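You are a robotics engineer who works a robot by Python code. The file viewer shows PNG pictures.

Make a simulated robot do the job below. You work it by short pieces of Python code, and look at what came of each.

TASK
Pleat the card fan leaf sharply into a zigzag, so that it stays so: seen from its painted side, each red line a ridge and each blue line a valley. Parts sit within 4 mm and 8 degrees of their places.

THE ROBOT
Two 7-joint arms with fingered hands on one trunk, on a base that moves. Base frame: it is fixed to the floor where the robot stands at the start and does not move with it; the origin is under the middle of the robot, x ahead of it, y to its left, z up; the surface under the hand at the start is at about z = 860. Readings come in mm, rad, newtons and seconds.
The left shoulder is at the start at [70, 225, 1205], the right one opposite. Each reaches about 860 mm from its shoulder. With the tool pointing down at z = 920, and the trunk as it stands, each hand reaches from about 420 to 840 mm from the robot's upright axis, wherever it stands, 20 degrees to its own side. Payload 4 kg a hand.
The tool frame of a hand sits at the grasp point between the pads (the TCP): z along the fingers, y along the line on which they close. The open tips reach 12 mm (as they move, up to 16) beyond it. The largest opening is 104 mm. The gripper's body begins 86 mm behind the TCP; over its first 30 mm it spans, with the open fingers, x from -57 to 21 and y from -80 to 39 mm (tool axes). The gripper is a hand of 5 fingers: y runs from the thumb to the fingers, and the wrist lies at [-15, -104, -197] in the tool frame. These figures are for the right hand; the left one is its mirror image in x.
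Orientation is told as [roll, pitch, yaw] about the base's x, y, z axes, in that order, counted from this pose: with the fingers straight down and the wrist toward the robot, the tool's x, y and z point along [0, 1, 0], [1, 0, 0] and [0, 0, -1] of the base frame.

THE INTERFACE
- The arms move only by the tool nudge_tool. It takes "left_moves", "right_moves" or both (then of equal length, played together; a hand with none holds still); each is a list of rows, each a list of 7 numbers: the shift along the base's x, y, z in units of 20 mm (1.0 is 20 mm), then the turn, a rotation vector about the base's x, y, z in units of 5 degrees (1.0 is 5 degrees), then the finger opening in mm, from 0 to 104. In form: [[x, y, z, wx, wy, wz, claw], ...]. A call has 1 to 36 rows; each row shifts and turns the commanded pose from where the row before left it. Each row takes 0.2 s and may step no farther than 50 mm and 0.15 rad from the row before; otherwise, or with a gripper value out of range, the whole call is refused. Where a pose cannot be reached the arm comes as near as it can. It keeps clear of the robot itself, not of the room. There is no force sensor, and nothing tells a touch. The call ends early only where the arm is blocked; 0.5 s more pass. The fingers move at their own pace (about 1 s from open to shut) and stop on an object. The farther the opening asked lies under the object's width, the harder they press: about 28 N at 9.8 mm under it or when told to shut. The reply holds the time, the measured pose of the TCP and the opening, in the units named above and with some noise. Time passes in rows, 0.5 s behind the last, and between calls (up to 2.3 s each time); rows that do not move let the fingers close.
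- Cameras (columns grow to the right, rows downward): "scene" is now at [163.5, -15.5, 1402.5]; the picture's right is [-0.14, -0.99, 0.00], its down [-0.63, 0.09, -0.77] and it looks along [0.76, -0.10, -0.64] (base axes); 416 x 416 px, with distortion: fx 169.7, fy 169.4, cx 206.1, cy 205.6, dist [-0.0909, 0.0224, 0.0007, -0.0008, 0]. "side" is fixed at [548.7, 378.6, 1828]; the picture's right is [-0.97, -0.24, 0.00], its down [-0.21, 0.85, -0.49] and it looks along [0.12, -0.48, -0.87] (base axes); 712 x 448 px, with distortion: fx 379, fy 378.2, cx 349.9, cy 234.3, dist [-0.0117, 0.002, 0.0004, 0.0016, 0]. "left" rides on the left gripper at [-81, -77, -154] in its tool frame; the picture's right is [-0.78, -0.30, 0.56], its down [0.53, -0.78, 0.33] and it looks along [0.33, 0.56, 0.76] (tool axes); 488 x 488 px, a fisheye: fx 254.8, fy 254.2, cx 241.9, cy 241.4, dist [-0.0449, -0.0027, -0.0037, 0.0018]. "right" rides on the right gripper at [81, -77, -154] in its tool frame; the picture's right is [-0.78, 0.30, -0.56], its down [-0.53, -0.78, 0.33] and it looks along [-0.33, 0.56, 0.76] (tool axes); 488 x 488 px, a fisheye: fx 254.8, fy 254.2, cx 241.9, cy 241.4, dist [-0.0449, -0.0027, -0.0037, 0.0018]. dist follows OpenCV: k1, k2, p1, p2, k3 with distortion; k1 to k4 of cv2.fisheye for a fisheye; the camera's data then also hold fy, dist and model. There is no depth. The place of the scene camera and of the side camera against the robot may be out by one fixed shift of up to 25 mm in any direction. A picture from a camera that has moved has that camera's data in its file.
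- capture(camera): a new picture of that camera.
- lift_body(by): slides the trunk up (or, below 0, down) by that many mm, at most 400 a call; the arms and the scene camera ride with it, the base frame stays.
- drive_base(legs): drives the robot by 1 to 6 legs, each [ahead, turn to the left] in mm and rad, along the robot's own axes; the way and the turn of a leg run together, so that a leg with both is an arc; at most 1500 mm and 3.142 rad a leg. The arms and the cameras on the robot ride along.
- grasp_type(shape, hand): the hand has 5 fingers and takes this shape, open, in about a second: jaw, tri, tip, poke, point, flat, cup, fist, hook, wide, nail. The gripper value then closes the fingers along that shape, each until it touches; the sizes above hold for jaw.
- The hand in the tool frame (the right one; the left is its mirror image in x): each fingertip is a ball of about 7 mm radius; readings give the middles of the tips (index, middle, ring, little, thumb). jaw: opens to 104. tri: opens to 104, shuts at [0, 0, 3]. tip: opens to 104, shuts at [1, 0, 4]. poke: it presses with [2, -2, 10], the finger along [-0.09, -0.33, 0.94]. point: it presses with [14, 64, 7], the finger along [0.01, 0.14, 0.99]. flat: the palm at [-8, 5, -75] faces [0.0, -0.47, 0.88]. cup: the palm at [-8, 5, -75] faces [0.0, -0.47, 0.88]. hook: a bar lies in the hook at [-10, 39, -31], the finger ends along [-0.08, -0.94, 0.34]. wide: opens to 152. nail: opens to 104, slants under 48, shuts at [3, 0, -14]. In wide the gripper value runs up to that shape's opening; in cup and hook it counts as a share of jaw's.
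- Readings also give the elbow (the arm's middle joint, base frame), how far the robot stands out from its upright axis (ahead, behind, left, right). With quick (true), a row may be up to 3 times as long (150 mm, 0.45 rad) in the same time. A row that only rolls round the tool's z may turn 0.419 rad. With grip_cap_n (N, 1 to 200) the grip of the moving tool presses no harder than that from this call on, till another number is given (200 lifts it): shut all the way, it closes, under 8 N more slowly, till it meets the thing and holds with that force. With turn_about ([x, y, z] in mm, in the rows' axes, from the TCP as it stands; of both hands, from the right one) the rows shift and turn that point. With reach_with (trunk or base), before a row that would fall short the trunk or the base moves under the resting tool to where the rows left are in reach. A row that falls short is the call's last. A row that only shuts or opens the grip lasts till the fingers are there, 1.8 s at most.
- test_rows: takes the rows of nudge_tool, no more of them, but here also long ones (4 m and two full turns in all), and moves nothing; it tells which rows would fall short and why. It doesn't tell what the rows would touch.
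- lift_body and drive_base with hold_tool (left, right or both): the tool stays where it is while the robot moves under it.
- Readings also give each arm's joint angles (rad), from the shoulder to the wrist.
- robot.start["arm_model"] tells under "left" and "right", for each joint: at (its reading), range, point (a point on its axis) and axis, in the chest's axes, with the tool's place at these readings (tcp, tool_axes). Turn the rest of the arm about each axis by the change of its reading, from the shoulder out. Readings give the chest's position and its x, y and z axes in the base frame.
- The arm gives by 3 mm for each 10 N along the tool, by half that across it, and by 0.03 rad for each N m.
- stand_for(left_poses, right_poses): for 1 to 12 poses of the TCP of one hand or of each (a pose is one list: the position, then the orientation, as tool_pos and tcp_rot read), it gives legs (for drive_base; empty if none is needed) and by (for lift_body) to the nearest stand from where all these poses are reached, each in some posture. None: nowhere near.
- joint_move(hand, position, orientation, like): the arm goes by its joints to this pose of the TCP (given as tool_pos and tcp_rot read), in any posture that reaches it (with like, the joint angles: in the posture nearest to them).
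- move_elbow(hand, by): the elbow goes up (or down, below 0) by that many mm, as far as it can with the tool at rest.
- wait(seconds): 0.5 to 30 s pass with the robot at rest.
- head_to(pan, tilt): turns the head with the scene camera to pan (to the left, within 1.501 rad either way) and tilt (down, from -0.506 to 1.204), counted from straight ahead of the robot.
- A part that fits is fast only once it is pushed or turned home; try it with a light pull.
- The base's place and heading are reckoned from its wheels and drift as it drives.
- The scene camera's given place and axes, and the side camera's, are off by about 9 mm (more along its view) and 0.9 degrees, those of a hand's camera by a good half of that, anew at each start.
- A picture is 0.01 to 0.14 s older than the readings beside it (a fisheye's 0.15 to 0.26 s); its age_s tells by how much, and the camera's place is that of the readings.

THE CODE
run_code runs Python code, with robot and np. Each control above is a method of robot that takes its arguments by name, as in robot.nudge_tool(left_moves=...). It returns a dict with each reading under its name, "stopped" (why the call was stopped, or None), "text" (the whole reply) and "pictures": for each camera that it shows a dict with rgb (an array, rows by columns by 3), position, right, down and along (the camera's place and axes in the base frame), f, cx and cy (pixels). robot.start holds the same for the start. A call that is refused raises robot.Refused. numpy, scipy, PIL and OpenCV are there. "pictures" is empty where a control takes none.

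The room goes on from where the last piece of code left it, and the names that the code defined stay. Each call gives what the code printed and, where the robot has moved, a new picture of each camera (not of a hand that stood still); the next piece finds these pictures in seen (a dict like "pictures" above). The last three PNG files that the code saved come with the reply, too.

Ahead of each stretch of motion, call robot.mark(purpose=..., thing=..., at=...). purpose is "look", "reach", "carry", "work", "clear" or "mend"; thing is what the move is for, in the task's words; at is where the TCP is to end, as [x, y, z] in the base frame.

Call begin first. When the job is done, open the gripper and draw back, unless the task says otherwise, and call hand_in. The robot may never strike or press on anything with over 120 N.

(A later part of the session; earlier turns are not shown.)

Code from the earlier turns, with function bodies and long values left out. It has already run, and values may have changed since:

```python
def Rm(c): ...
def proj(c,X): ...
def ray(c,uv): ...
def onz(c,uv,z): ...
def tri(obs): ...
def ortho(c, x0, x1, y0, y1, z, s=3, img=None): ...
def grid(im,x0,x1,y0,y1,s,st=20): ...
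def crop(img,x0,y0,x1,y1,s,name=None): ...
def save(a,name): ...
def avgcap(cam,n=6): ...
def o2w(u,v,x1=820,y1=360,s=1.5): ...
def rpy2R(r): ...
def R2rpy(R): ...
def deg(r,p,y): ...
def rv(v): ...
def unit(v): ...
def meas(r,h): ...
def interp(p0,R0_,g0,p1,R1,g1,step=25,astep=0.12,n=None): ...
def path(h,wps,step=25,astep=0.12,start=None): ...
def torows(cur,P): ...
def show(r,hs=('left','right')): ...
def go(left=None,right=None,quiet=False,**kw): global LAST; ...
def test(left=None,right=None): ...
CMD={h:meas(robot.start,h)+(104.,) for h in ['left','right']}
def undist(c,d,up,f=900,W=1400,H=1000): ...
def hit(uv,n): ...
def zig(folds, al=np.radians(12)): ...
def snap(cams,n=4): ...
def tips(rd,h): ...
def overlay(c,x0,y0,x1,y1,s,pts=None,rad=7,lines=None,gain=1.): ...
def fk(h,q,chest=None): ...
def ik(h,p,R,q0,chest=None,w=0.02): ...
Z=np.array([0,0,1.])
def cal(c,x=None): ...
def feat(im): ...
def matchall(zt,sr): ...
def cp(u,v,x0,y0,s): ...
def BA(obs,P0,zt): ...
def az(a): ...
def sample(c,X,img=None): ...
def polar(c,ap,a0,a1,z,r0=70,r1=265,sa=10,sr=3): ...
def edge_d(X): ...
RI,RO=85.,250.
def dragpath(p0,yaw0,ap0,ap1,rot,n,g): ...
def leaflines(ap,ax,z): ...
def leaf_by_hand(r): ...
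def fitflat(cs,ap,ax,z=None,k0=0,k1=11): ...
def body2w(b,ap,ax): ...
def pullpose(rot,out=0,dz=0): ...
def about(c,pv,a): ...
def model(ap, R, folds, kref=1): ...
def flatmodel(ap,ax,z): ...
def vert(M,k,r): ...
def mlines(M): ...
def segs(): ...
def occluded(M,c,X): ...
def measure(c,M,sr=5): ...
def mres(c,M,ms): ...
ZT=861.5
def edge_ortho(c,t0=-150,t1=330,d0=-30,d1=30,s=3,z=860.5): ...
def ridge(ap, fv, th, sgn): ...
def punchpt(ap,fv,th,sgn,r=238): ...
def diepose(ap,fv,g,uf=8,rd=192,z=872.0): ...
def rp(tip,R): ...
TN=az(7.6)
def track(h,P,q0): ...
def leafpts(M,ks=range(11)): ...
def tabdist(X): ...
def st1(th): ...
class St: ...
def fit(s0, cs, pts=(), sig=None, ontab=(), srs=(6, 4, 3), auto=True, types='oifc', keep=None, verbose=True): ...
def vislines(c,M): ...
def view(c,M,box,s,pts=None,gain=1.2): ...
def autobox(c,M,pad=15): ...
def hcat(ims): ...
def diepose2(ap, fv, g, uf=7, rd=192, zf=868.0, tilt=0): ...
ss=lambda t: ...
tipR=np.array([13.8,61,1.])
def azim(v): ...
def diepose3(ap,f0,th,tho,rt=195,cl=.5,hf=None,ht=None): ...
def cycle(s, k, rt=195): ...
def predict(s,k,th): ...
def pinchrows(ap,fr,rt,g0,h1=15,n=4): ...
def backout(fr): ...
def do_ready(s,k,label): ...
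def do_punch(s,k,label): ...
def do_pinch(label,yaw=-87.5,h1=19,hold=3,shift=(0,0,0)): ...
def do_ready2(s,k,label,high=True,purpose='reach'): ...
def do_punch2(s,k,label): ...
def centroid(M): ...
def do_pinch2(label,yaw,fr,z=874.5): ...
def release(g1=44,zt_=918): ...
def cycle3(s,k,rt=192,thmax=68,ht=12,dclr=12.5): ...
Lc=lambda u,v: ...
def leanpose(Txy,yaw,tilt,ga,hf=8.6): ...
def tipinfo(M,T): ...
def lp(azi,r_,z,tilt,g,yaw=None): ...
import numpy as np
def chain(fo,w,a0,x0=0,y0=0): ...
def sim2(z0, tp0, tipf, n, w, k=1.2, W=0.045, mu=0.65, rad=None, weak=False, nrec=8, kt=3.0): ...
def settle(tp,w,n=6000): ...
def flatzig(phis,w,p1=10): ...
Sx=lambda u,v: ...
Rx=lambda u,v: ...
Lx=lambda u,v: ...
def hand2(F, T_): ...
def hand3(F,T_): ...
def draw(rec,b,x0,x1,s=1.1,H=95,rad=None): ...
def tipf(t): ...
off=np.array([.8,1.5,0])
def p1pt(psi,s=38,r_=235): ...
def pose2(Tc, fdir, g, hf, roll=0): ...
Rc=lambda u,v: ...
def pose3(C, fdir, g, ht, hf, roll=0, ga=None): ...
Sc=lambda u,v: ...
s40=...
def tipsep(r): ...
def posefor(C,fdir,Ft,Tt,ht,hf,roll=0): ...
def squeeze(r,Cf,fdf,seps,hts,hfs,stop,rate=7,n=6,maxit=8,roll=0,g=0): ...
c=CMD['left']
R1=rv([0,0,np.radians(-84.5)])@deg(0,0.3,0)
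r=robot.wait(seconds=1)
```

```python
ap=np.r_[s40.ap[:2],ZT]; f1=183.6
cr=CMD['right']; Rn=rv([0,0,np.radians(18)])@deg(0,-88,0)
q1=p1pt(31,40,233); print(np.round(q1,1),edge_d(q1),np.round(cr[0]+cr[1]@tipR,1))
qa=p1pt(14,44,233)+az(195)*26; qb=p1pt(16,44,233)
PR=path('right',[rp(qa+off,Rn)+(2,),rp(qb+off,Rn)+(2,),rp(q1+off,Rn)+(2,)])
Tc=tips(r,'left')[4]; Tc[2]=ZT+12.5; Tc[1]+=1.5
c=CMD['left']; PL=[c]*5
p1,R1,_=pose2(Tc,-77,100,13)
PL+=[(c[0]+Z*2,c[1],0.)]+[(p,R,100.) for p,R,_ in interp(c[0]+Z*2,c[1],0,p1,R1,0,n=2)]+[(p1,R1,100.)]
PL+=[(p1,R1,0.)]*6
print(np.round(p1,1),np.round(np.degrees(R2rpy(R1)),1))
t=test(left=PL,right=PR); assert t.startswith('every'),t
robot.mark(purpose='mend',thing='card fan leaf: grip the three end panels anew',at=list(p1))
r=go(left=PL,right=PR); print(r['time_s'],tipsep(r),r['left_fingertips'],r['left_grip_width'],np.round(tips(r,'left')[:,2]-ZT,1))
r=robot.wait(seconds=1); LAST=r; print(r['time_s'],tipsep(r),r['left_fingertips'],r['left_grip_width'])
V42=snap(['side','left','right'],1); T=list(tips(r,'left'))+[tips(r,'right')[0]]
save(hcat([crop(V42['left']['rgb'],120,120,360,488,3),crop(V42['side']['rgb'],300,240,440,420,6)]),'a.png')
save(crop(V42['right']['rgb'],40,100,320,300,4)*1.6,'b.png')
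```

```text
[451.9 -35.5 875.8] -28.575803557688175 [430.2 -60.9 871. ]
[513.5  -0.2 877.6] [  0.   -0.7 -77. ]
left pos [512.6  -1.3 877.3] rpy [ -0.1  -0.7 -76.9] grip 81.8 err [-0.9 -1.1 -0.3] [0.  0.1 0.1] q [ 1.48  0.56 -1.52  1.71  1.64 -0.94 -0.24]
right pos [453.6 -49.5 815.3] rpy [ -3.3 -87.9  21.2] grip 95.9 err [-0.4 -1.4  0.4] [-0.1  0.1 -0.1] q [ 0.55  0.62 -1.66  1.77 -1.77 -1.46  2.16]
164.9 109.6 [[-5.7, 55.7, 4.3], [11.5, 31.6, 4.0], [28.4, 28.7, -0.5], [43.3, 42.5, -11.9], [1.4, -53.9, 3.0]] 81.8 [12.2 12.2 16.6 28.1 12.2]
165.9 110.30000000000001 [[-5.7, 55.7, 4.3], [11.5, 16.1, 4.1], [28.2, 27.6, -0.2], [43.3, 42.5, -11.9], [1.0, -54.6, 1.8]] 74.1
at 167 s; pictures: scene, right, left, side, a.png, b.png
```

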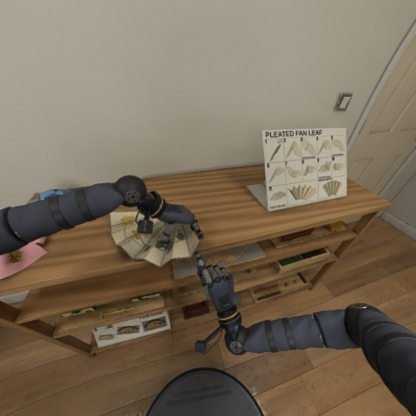

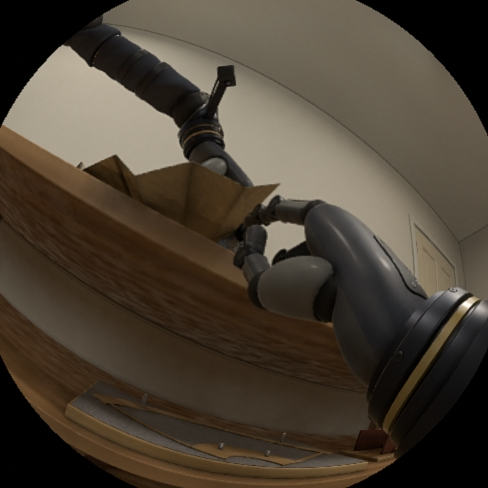

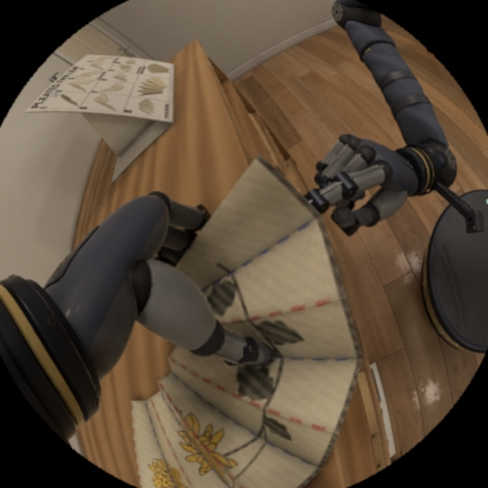

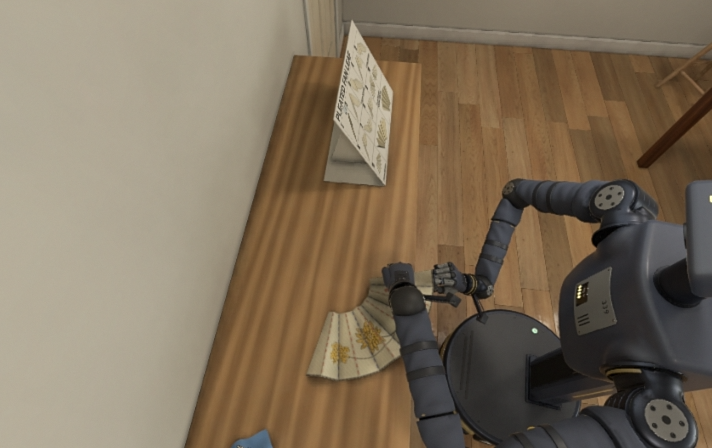

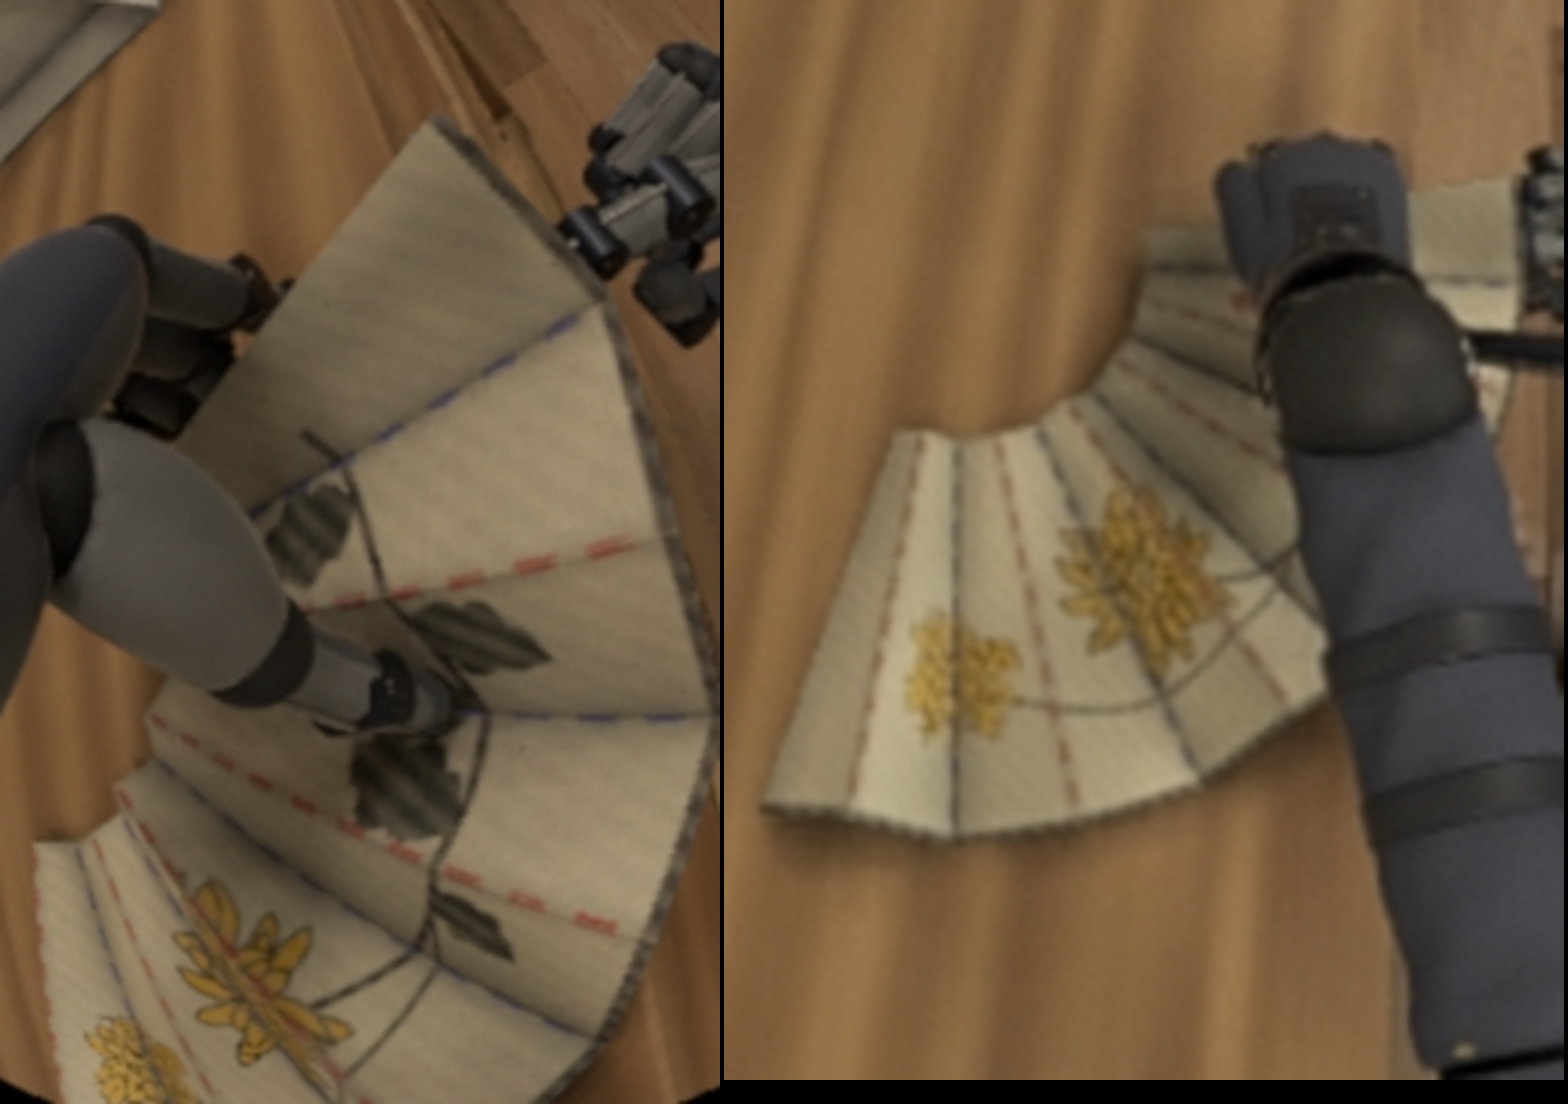

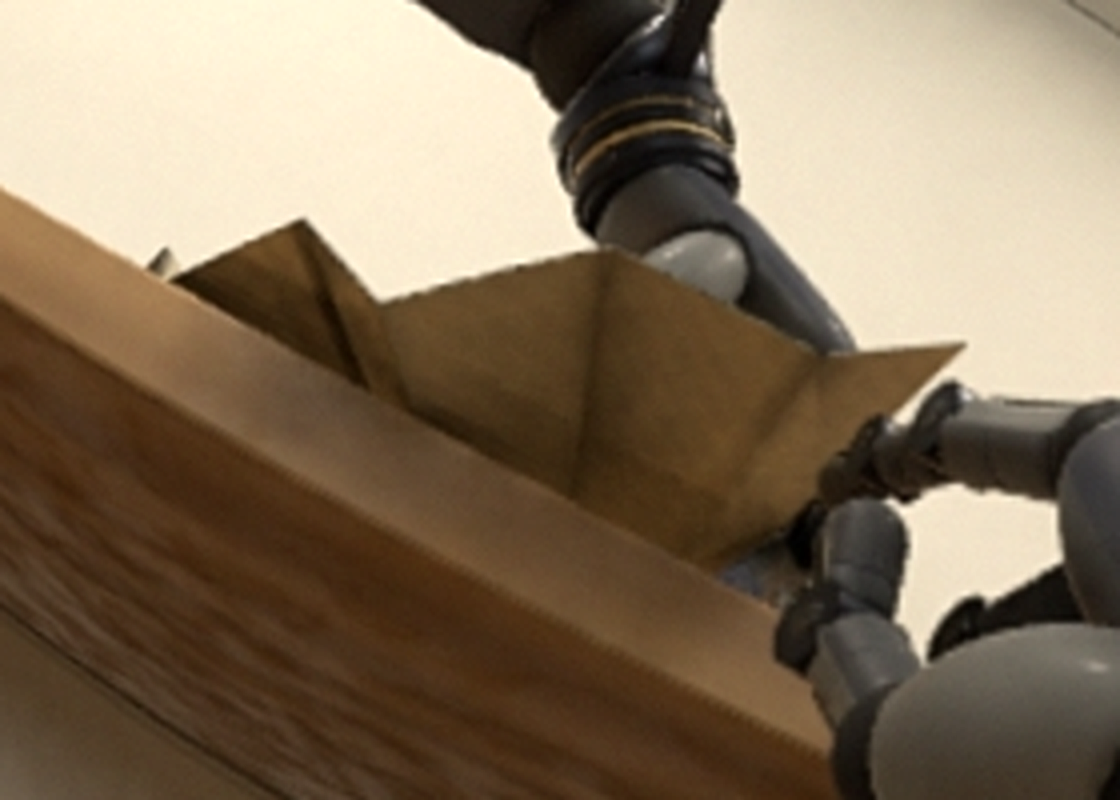

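```python
pts=[(0,0,RO,Lc(440,112)),(0,1,RO,Lc(615,291)),(0,2,RO,Lc(686,532)),(0,3,RO,Lc(718,717)),(0,4,RO,Lc(657,945)),(0,5,RO,Lc(611,1048)),(0,10,RI,Lc(32,841)),(0,9,RI,Lc(75,843)),(0,6,RI,Lc(110,786)),(0,5,RI,Lc(152,758)),(0,4,RI,Lc(145,714)),
(1,0,RI,Sc(1141,228)),(1,0,RO,Sc(1521,176)),(1,9,RO,Sc(958,840)),(1,7,RO,Sc(1203,789)),(1,11,RI,Sc(893,432)),(1,11,RO,Sc(759,810)),
(2,2,RO,Rc(611,247)),(2,3,RO,Rc(381,303)),(2,4,RO,Rc(303,218)),(2,1,RO,Rc(825,352)),(2,0,RO,Rc(968,342))]
g=St(s40.ap,s40.R,s40.fo,3); g.fo[:4]=[-45,50,-70,60]
s42=fit(g,[V42['left'],V42['side'],V42['right']],pts=pts,sig=np.r_[25,25,3,25,25,25,[25]*10],ontab=(11,),srs=(3,3),keep=lambda i,m:i<2)
M=s42.M(); ims=[]
for c in s42.C[:2]:
    b=autobox(c,M,25); sc=850/max(b[2]-b[0],b[3]-b[1]); ims.append(view(c,M,b,sc,T))
save(hcat(ims),'a.png'); tipinfo(M,T)
```

```text
apex [679.4  15.8 863.7] edge_d 203.7 folds [-56.   48.6 -74.9  58.6 -71.4  76.1 -43.8  20.8 -52.4  78.9]
 azim [-164.  -171.9  176.   167.5  157.1  146.6  137.6  127.8  115.9  104.2   94.9   85.7]
 z_out [69.9 30.6 34.9 -2.  23.9 -1.8 33.   3.1 10.8 -0.5 32.9 -0.7]
 z_in [25.2 11.9 13.3  0.8  9.6  0.9 12.7  2.5  5.2  1.3 12.6  1.2]
 d_out [-34.4 -44.7 -39.1 -31.1 -10.8  15.   44.1  78.  125.2 175.  215.2 255.1]
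 sd folds [1.  1.  0.8 0.9 1.5 1.5 3.4 3.1 2.2 1.9] rms 0.78 [28, 55, 0]
 pt res [1.7 1.4 1.4 2.9 1.4 2.2 0.5 0.3 0.5 0.5 0.7 0.3 0.5 0.9 0.7 0.5 0.3 0.7 0.4 0.2 0.8 0.2]
r 176 az 204.5 h 12.3 []
r 155 az 191.3 h 12.0 ['P1 n=-11.8 s0=32.7 s1=-0.5']
r 139 az 195.8 h 16.4 ['P1 n=-15.4 s0=18.2 s1=10.7']
r 128 az 202.9 h 28.2 []
r 182 az 168.5 h 13.4 ['P3 n=7.8 s0=25.6 s1=12.4', 'P4 n=14.0 s0=4.3 s1=33.6']
r 234 az 192.7 h 15.9 []
at 167 s; pictures: a.png
```

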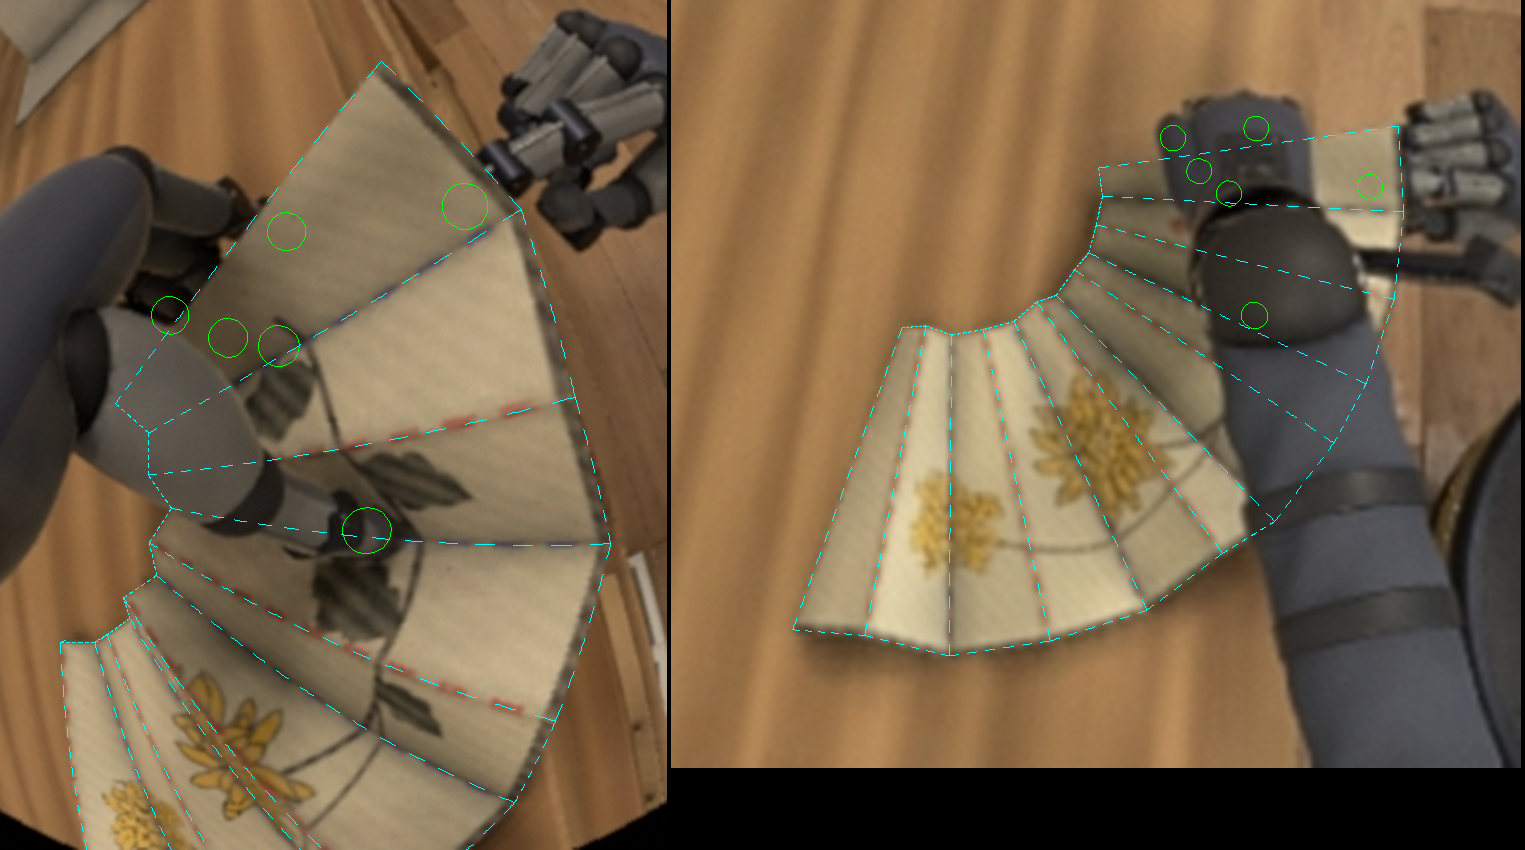

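```python
ap=np.r_[s42.ap[:2],ZT]
TT_=np.array([0,-60,2.0])
def lthumb(Tc,yaw,tilt,g=104.):
    R=rv([0,0,np.radians(yaw)])@deg(0,tilt,0); return (np.array(Tc)-R@TT_+[-.3,1.3,.5],R,g)
def rfing(tip,yaw,pitch=-50): return rp(np.array(tip)+[.6,1.5,-1.0],rv([0,0,np.radians(yaw)])@deg(0,pitch,0))
pol=lambda a,r_,h,ap_=None:(ap if ap_ is None else ap_)+az(a)*r_+Z*h
c=CMD['left']
PL=[(c[0]+[.5,-2,0],c[1],104.)]*2+[lthumb(pol(167.8,r_,h),yaw,tilt) for r_,h,yaw,tilt in [(184,14,-76,-4),(190,14,-75,-10),(200,14,-73,-15),(211,13.5,-71,-18),(221,13,-69,-19),(229,12,-68,-19),(229,11,-68,-19)]]
cr=CMD['right']
PR=[cr]+[rfing(pol(a,r_,h),yaw,p) for a,r_,h,yaw,p in [(194,236,13,19,-85),(197,237,10,21,-79),(201,237,9,23,-73),(205,236,9,25,-67),(208,234,10,27,-61),(209,231,11,28,-55),(209,229,11,28,-50)]]
t=test(left=PL,right=PR); print(t); assert t.startswith('every'),t
print(np.round(track('right',PR+[rfing(pol(172,229,22),-4)],r['right_joint angles'])[[0,-2,-1]],2))
robot.mark(purpose='reach',thing='card fan leaf: the three end panels between thumb and finger',at=list(PL[-1][0]))
r=go(left=PL,right=PR); print(r['time_s'],r['left_fingertips'])
V43=snap(['side','left','right'],1); T=list(tips(r,'left'))+[tips(r,'right')[0]]; print(np.round(T,1))
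save(hcat([crop(V43['left']['rgb'],120,120,400,488,3),crop(V43['side']['rgb'],300,240,440,420,6)]),'a.png')
save(crop(V43['right']['rgb'],40,100,320,340,4)*1.6,'b.png')
```

```text
every row is in reach
left fingertips at the last pose, as now bent (base frame): [[491.0, -40.0, 908.0], [489.0, 10.0, 891.0], [512.0, -1.0, 903.0], [530.0, -5.0, 919.0], [458.0, 61.0, 874.0]]
right fingertips at the last pose, as now bent (base frame): [[480.0, -96.0, 874.0], [412.0, -157.0, 858.0], [414.0, -174.0, 860.0], [417.0, -186.0, 862.0], [442.0, -111.0, 867.0]]
[[ 0.55  0.61 -1.66  1.77 -1.76 -1.45  2.16]
 [ 0.82  1.14 -1.68  2.31 -1.02 -0.86  1.96]
 [ 0.5   0.17 -1.54  2.08 -1.05 -1.79  1.27]]
left pos [475.3  13.1 894.5] rpy [  0.1 -19.2 -68. ] grip 96.7 err [-1.  -0.4  0.1] [-0.1 -0.2  0. ] q [ 1.36  0.83 -1.48  2.05  1.36 -0.6   0.06]
right pos [ 450.1 -126.2  826.7] rpy [  0.  -50.2  28.1] grip 95.9 err [-0.8 -1.6  1.3] [ 0.1 -0.2  0.1] q [ 0.8   1.15 -1.66  2.31 -1.03 -0.86  1.97]
168.8 [[-5.7, 57.6, 2.7], [10.9, 59.2, 3.5], [29.0, 59.3, 1.8], [42.4, 56.6, -18.3], [0.0, -60.0, 0.9]]
[[490.7 -40.3 910.9]
 [506.8 -35.7 910.7]
 [523.4 -28.5 912.4]
 [532.3 -15.  930.5]
 [454.2  65.4 873.9]
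 [479.1 -95.1 874.1]]
at 169 s; pictures: scene, right, left, side, a.png, b.png
```

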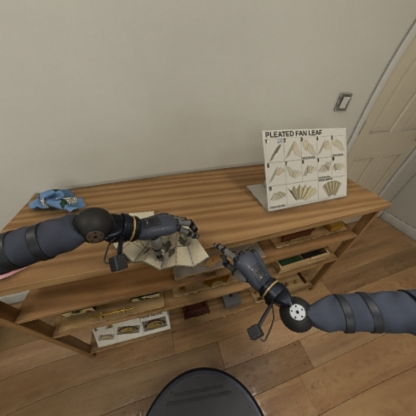

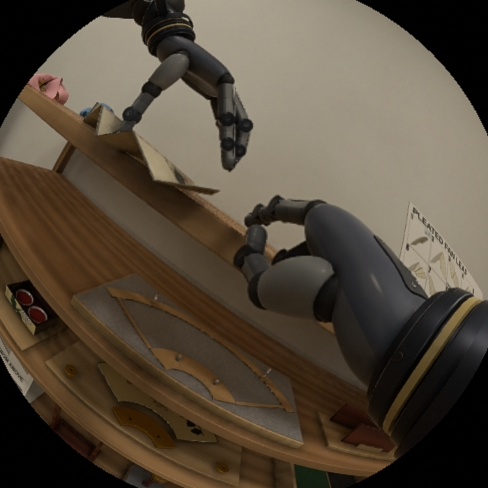

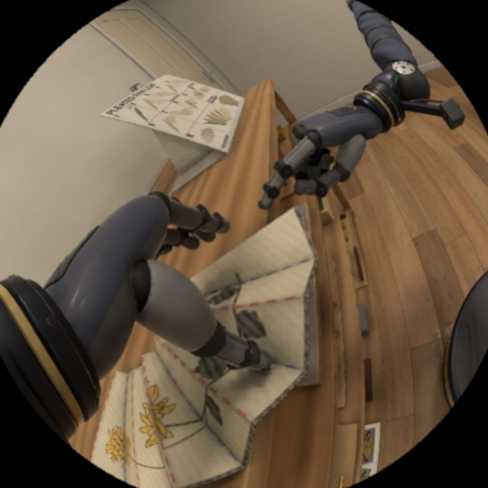

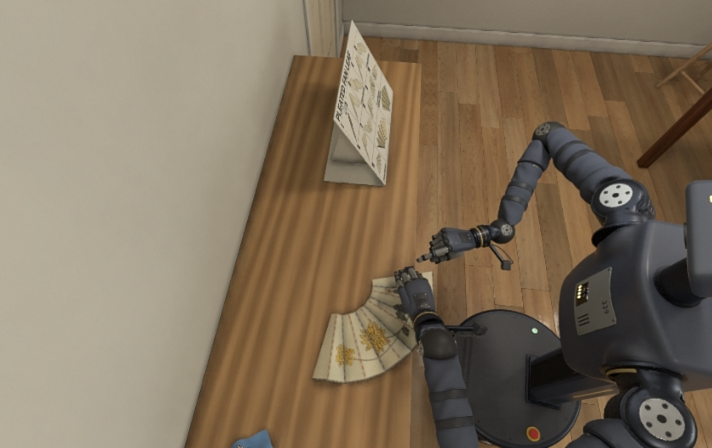

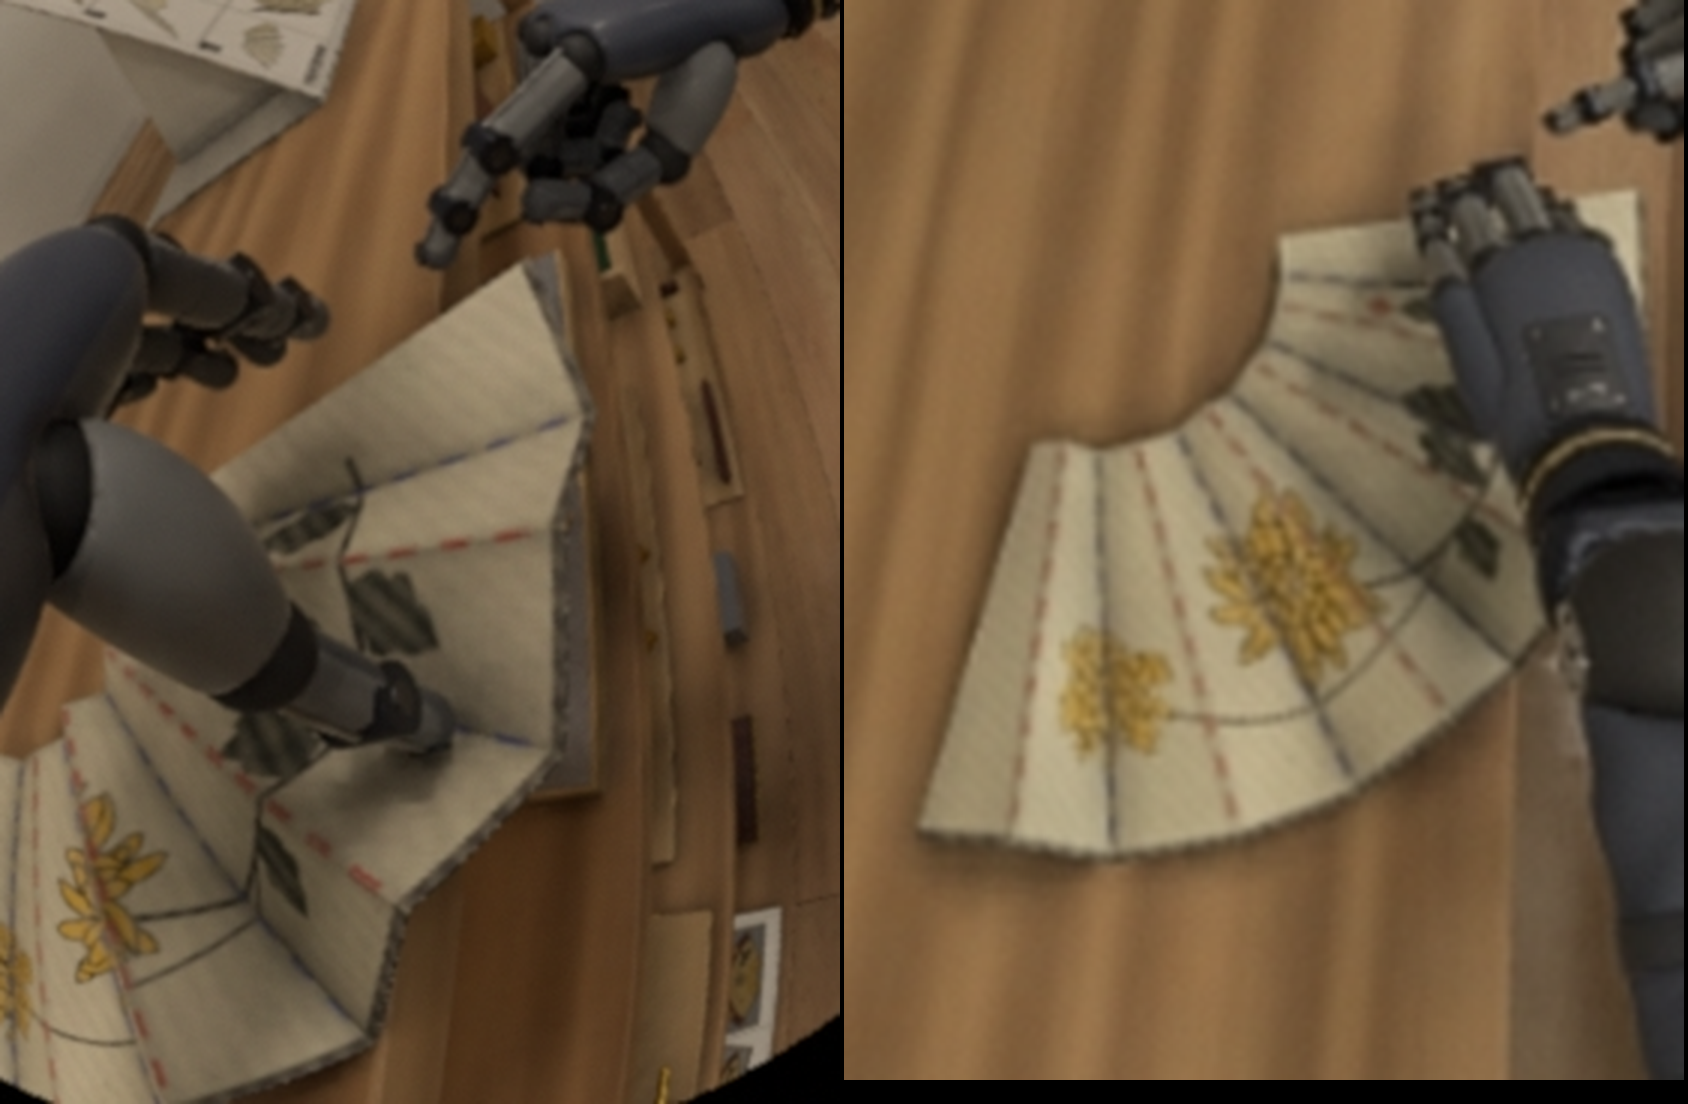

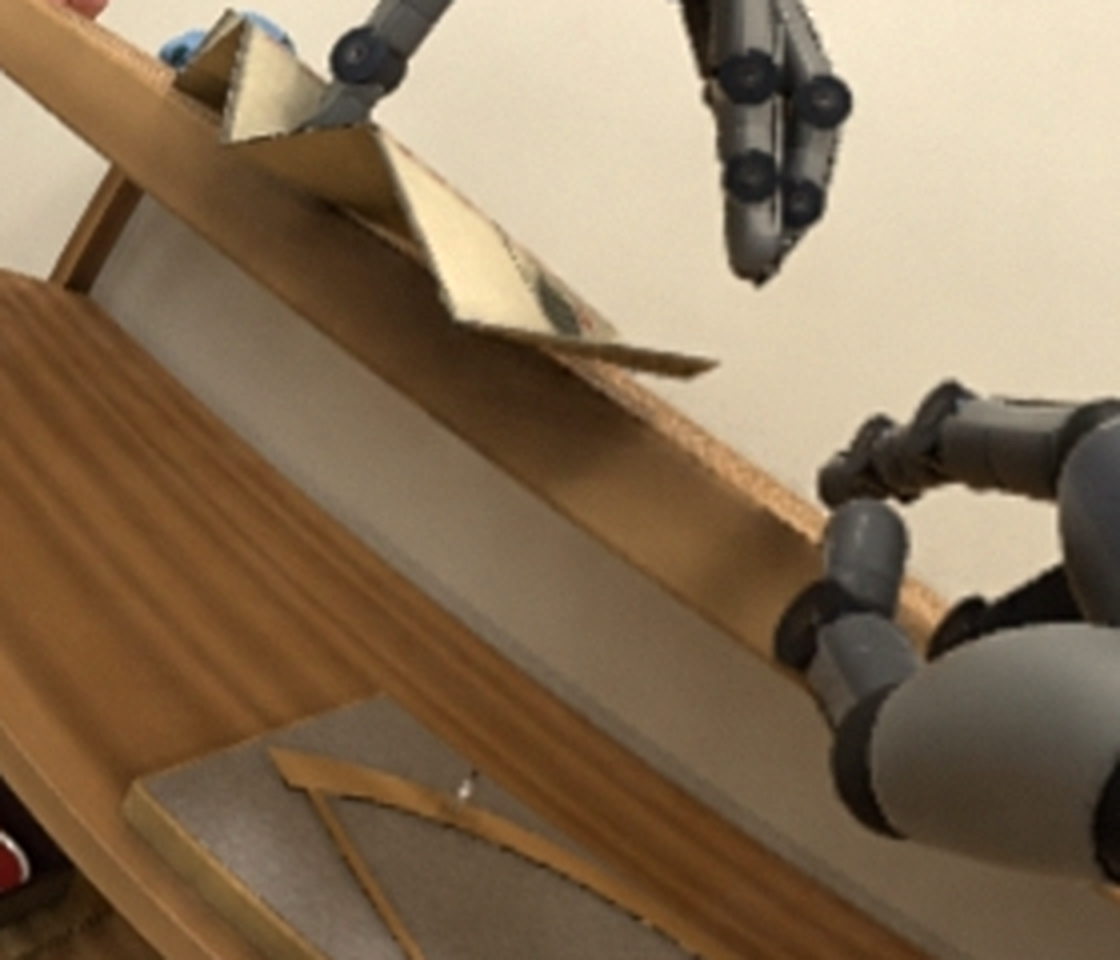

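```python
Sc2=lambda u,v:cp(u-844,v,300,240,6)
pts=[(0,0,RO,Lc(539,254)),(0,1,RO,Lc(595,411)),(0,2,RO,Lc(565,531)),(0,3,RO,Lc(562,754)),(0,4,RO,Lc(409,913)),(0,5,RO,Lc(377,1043)),(0,6,RI,Lc(62,706)),(0,5,RI,Lc(105,692)),
(1,0,RI,Sc2(1279,237)),(1,0,RO,Sc2(1645,188)),(1,9,RO,Sc2(1116,858)),(1,7,RO,Sc2(1360,787)),(1,11,RI,Sc2(1031,444)),(1,11,RO,Sc2(918,834)),(1,5,RO,Sc2(1521,668)),
(2,2,RO,Rc(372,124)),(2,3,RO,Rc(225,142)),(2,4,RO,Rc(247,20)),(2,1,RO,Rc(457,321)),(2,0,RO,Rc(720,362)),(2,5,RO,Rc(174,80))]
g=St(s42.ap,s42.R,s42.fo,3); g.fo[:4]=[-45,60,-65,60]
s43=fit(g,[V43['left'],V43['side'],V43['right']],pts=pts,sig=np.r_[25,25,3,25,25,25,[25]*10],ontab=(11,),srs=(3,3),keep=lambda i,m:i<2)
M=s43.M(); ims=[]
for c in s43.C[:2]:
    b=autobox(c,M,25); sc=850/max(b[2]-b[0],b[3]-b[1]); ims.append(view(c,M,b,sc,T))
save(hcat(ims),'a.png'); tipinfo(M,T)
save(view(s43.C[2],M,(60,40,320,260),4.5,T,gain=1.6),'b.png')
```

```text
apex [672.2  22.2 873.9] edge_d 197.4 folds [-49.8  50.4 -61.3  68.6 -70.6  76.3 -48.4  22.2 -48.9  77.5]
 azim [-158.4 -169.4  179.8  168.9  159.3  149.1  139.8  130.3  118.5  106.7   97.2   88. ]
 z_out [16.3 -5.4 17.3 -4.4 27.1 -0.4 32.6  0.6 10.6  0.6 32.9 -0.5]
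 z_in [13.7  6.3 14.1  6.7 17.4  8.1 19.3  8.4 11.8  8.4 19.4  8. ]
 d_out [-45.2 -51.6 -50.3 -38.9 -22.4   2.   30.1  62.7 108.3 158.  199.  239. ]
 sd folds [0.8 0.8 0.9 0.8 1.6 1.4 3.8 3.1 2.4 2.1] rms 0.95 [27, 58, 0]
 pt res [3.4 0.6 2.1 0.9 0.5 0.6 0.3 0.2 0.2 0.7 0.3 0.7 0.6 0.7 1.1 0.5 0.7 0.6 0.6 0.6 1.3]
r 195 az 199.0 h 49.4 []
r 179 az 199.3 h 49.2 []
r 162 az 198.8 h 50.9 []
r 155 az 194.9 h 69.0 []
r 222 az 168.8 h 12.4 ['P3 n=13.8 s0=40.4 s1=5.8', 'P4 n=11.7 s0=9.3 s1=37.0']
r 226 az 211.3 h 12.6 []
at 169 s; pictures: a.png, b.png
```

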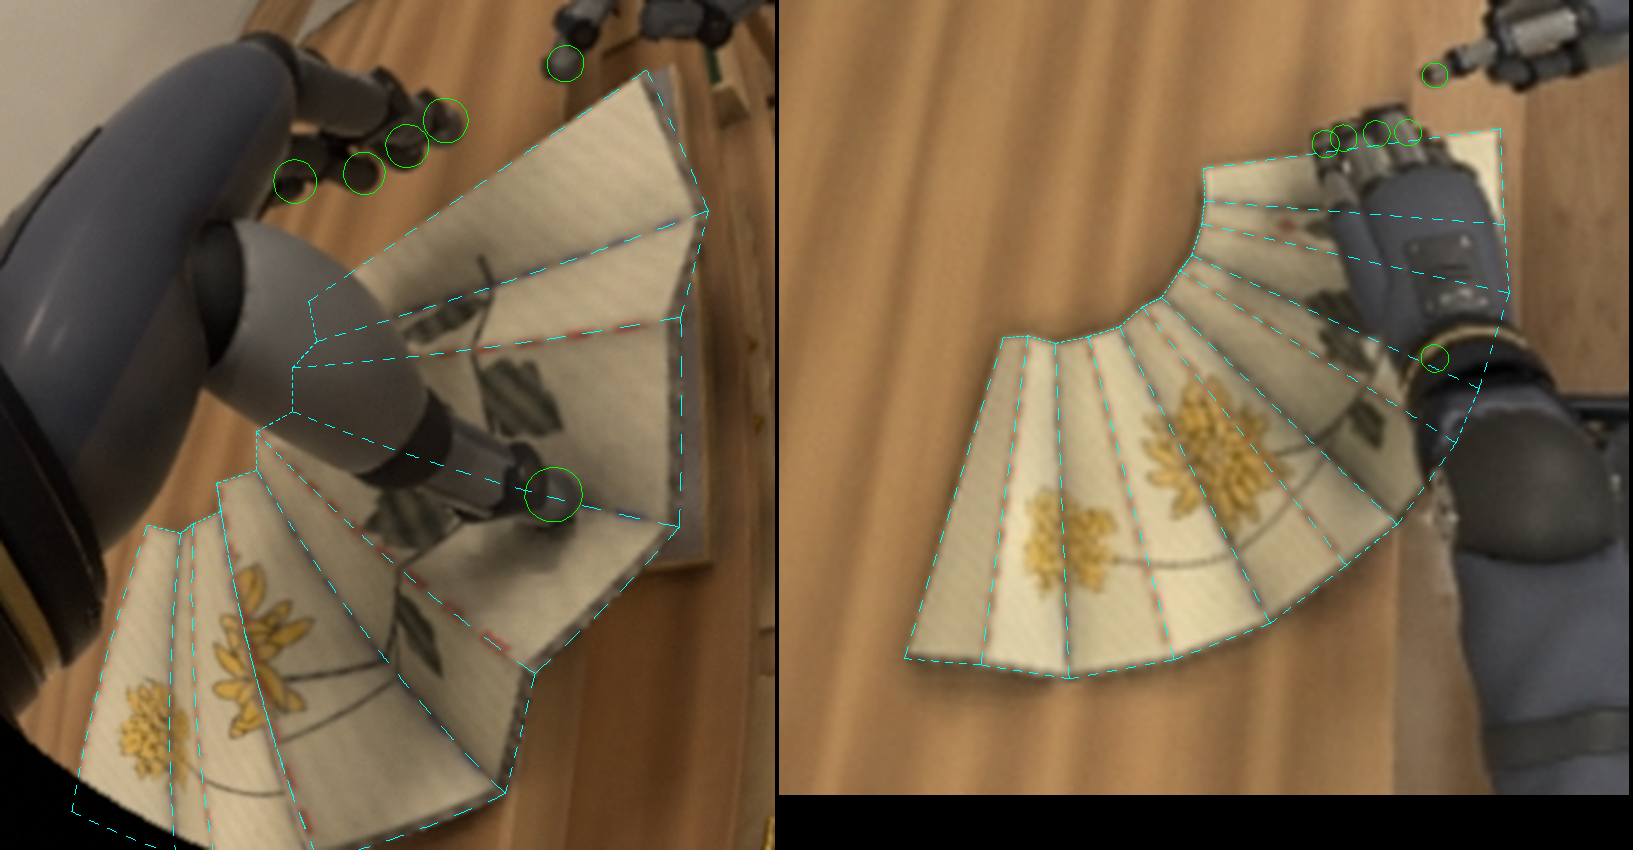

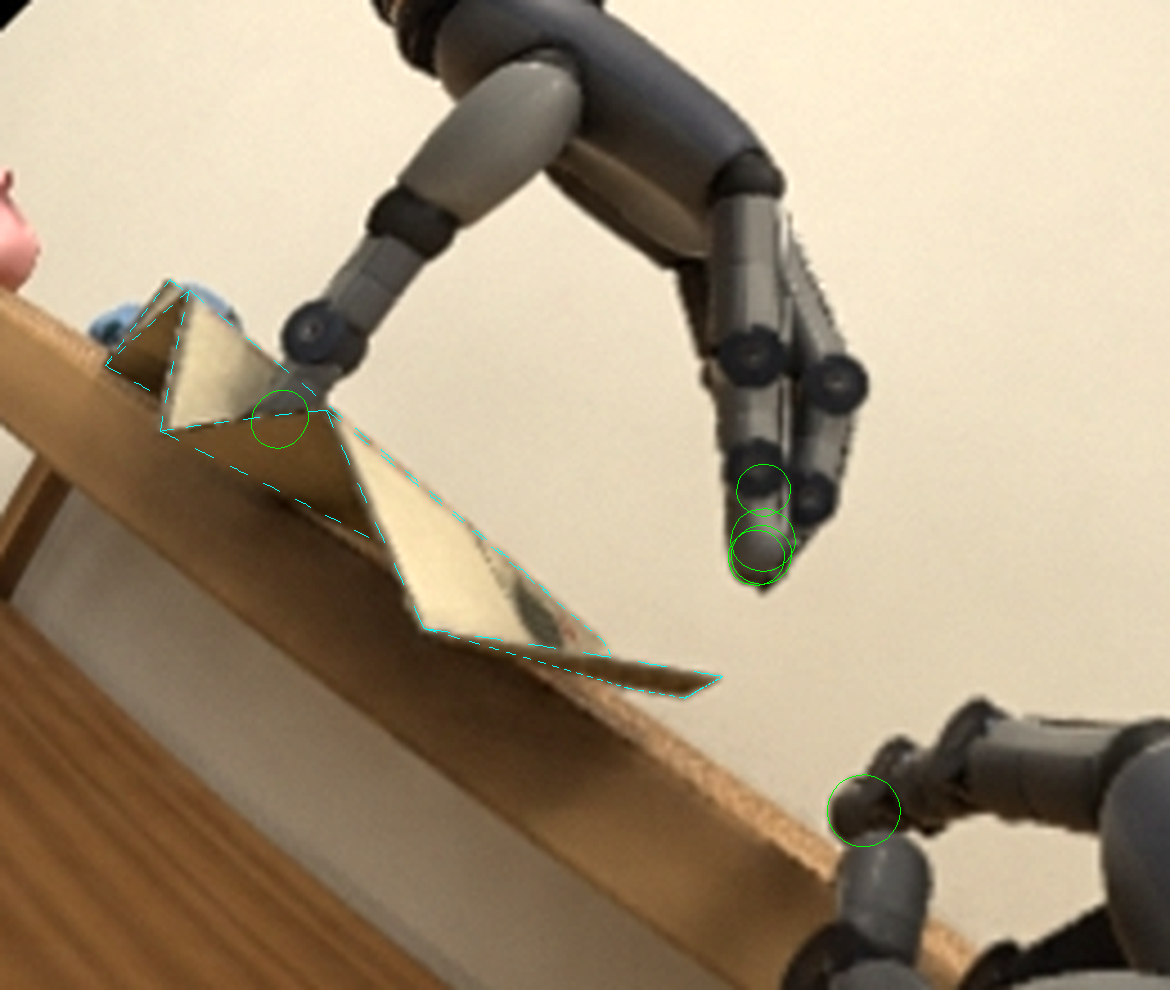

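```python
ap0=np.r_[s43.ap[:2],ZT]; mid=pol(185,228,0,ap0)
def frame(a,sh=30,rot=8):
    Rz=rv([0,0,np.radians(rot*a)]); return mid+Rz@(ap0-mid)+TN*sh*a,rot*a
PL=[];PR=[]
for a,ht,rt,azf,hf in [(0,9,225,208,11,),(0,7,228,205,11),(0,6,228,203,11),(0,6,228,201.8,12),(0,6,228,201,13),(.12,6.2,228,200.6,14),(.3,6.8,228,200.4,15),(.5,7.6,228,200.2,16),(.7,8.4,228,200,17),(.88,8.9,228,200,17.5),(1,9,228,200,18)]:
    A,dr=frame(a); PL.append(lthumb(pol(168.7+dr,rt,ht,A),-68+dr*.5,-19)); PR.append(rfing(pol(azf+dr,228,hf,A),min(28,azf-180+4)+dr))
t=test(left=PL,right=PR); print(t[:300]); assert t.startswith('every'),t
robot.mark(purpose='carry',thing='card fan leaf: back onto the sideboard',at=list(PL[-1][0]))
r=go(left=PL,right=PR); print(r['time_s'],r['left_fingertips'][4],r['right_fingertips'][0],np.round(A,1))
V44=snap(['side','left','right'],1); T=list(tips(r,'left'))+[tips(r,'right')[0]]; print(np.round(T,1))
save(hcat([crop(V44['left']['rgb'],120,120,400,488,3),crop(V44['side']['rgb'],300,240,440,420,6)]),'a.png')
save(crop(V44['right']['rgb'],40,100,320,340,4)*1.6,'b.png')
```

```text
every row is in reach
left fingertips at the last pose, as now bent (base frame): [[512.0, -31.0, 908.0], [529.0, -26.0, 907.0], [544.0, -17.0, 910.0], [553.0, -3.0, 928.0], [469.0, 71.0, 872.0]]
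right fingertips at the last pose, as now bent (base frame): [[496.0, -50.0, 881.0], [433.0, -116.0, 865
left pos [494.2  20.5 891.3] rpy [ -0.2 -19.  -63.9] grip 96.2 err [ 0.6 -1.1 -1.1] [-0.1  0.2  0. ] q [ 1.36  0.83 -1.49  2.02  1.3  -0.6   0.14]
right pos [469.4 -81.7 833.7] rpy [  0.3 -49.8  31.5] grip 95.9 err [-0.2 -0.8  1.3] [ 0.   0.3 -0.3] q [ 0.87  1.02 -1.64  2.26 -0.9  -0.81  1.88]
174.5 [-0.7, -59.4, 0.8] [13.7, 62.2, 0.6] [696.9  57.6 861.5]
[[513.4 -31.7 907.5]
 [529.1 -26.  907.2]
 [545.2 -17.7 908.8]
 [553.3  -3.6 926.8]
 [469.   70.4 871.2]
 [496.9 -48.8 880.9]]
at 175 s; pictures: scene, right, left, side, a.png, b.png
```

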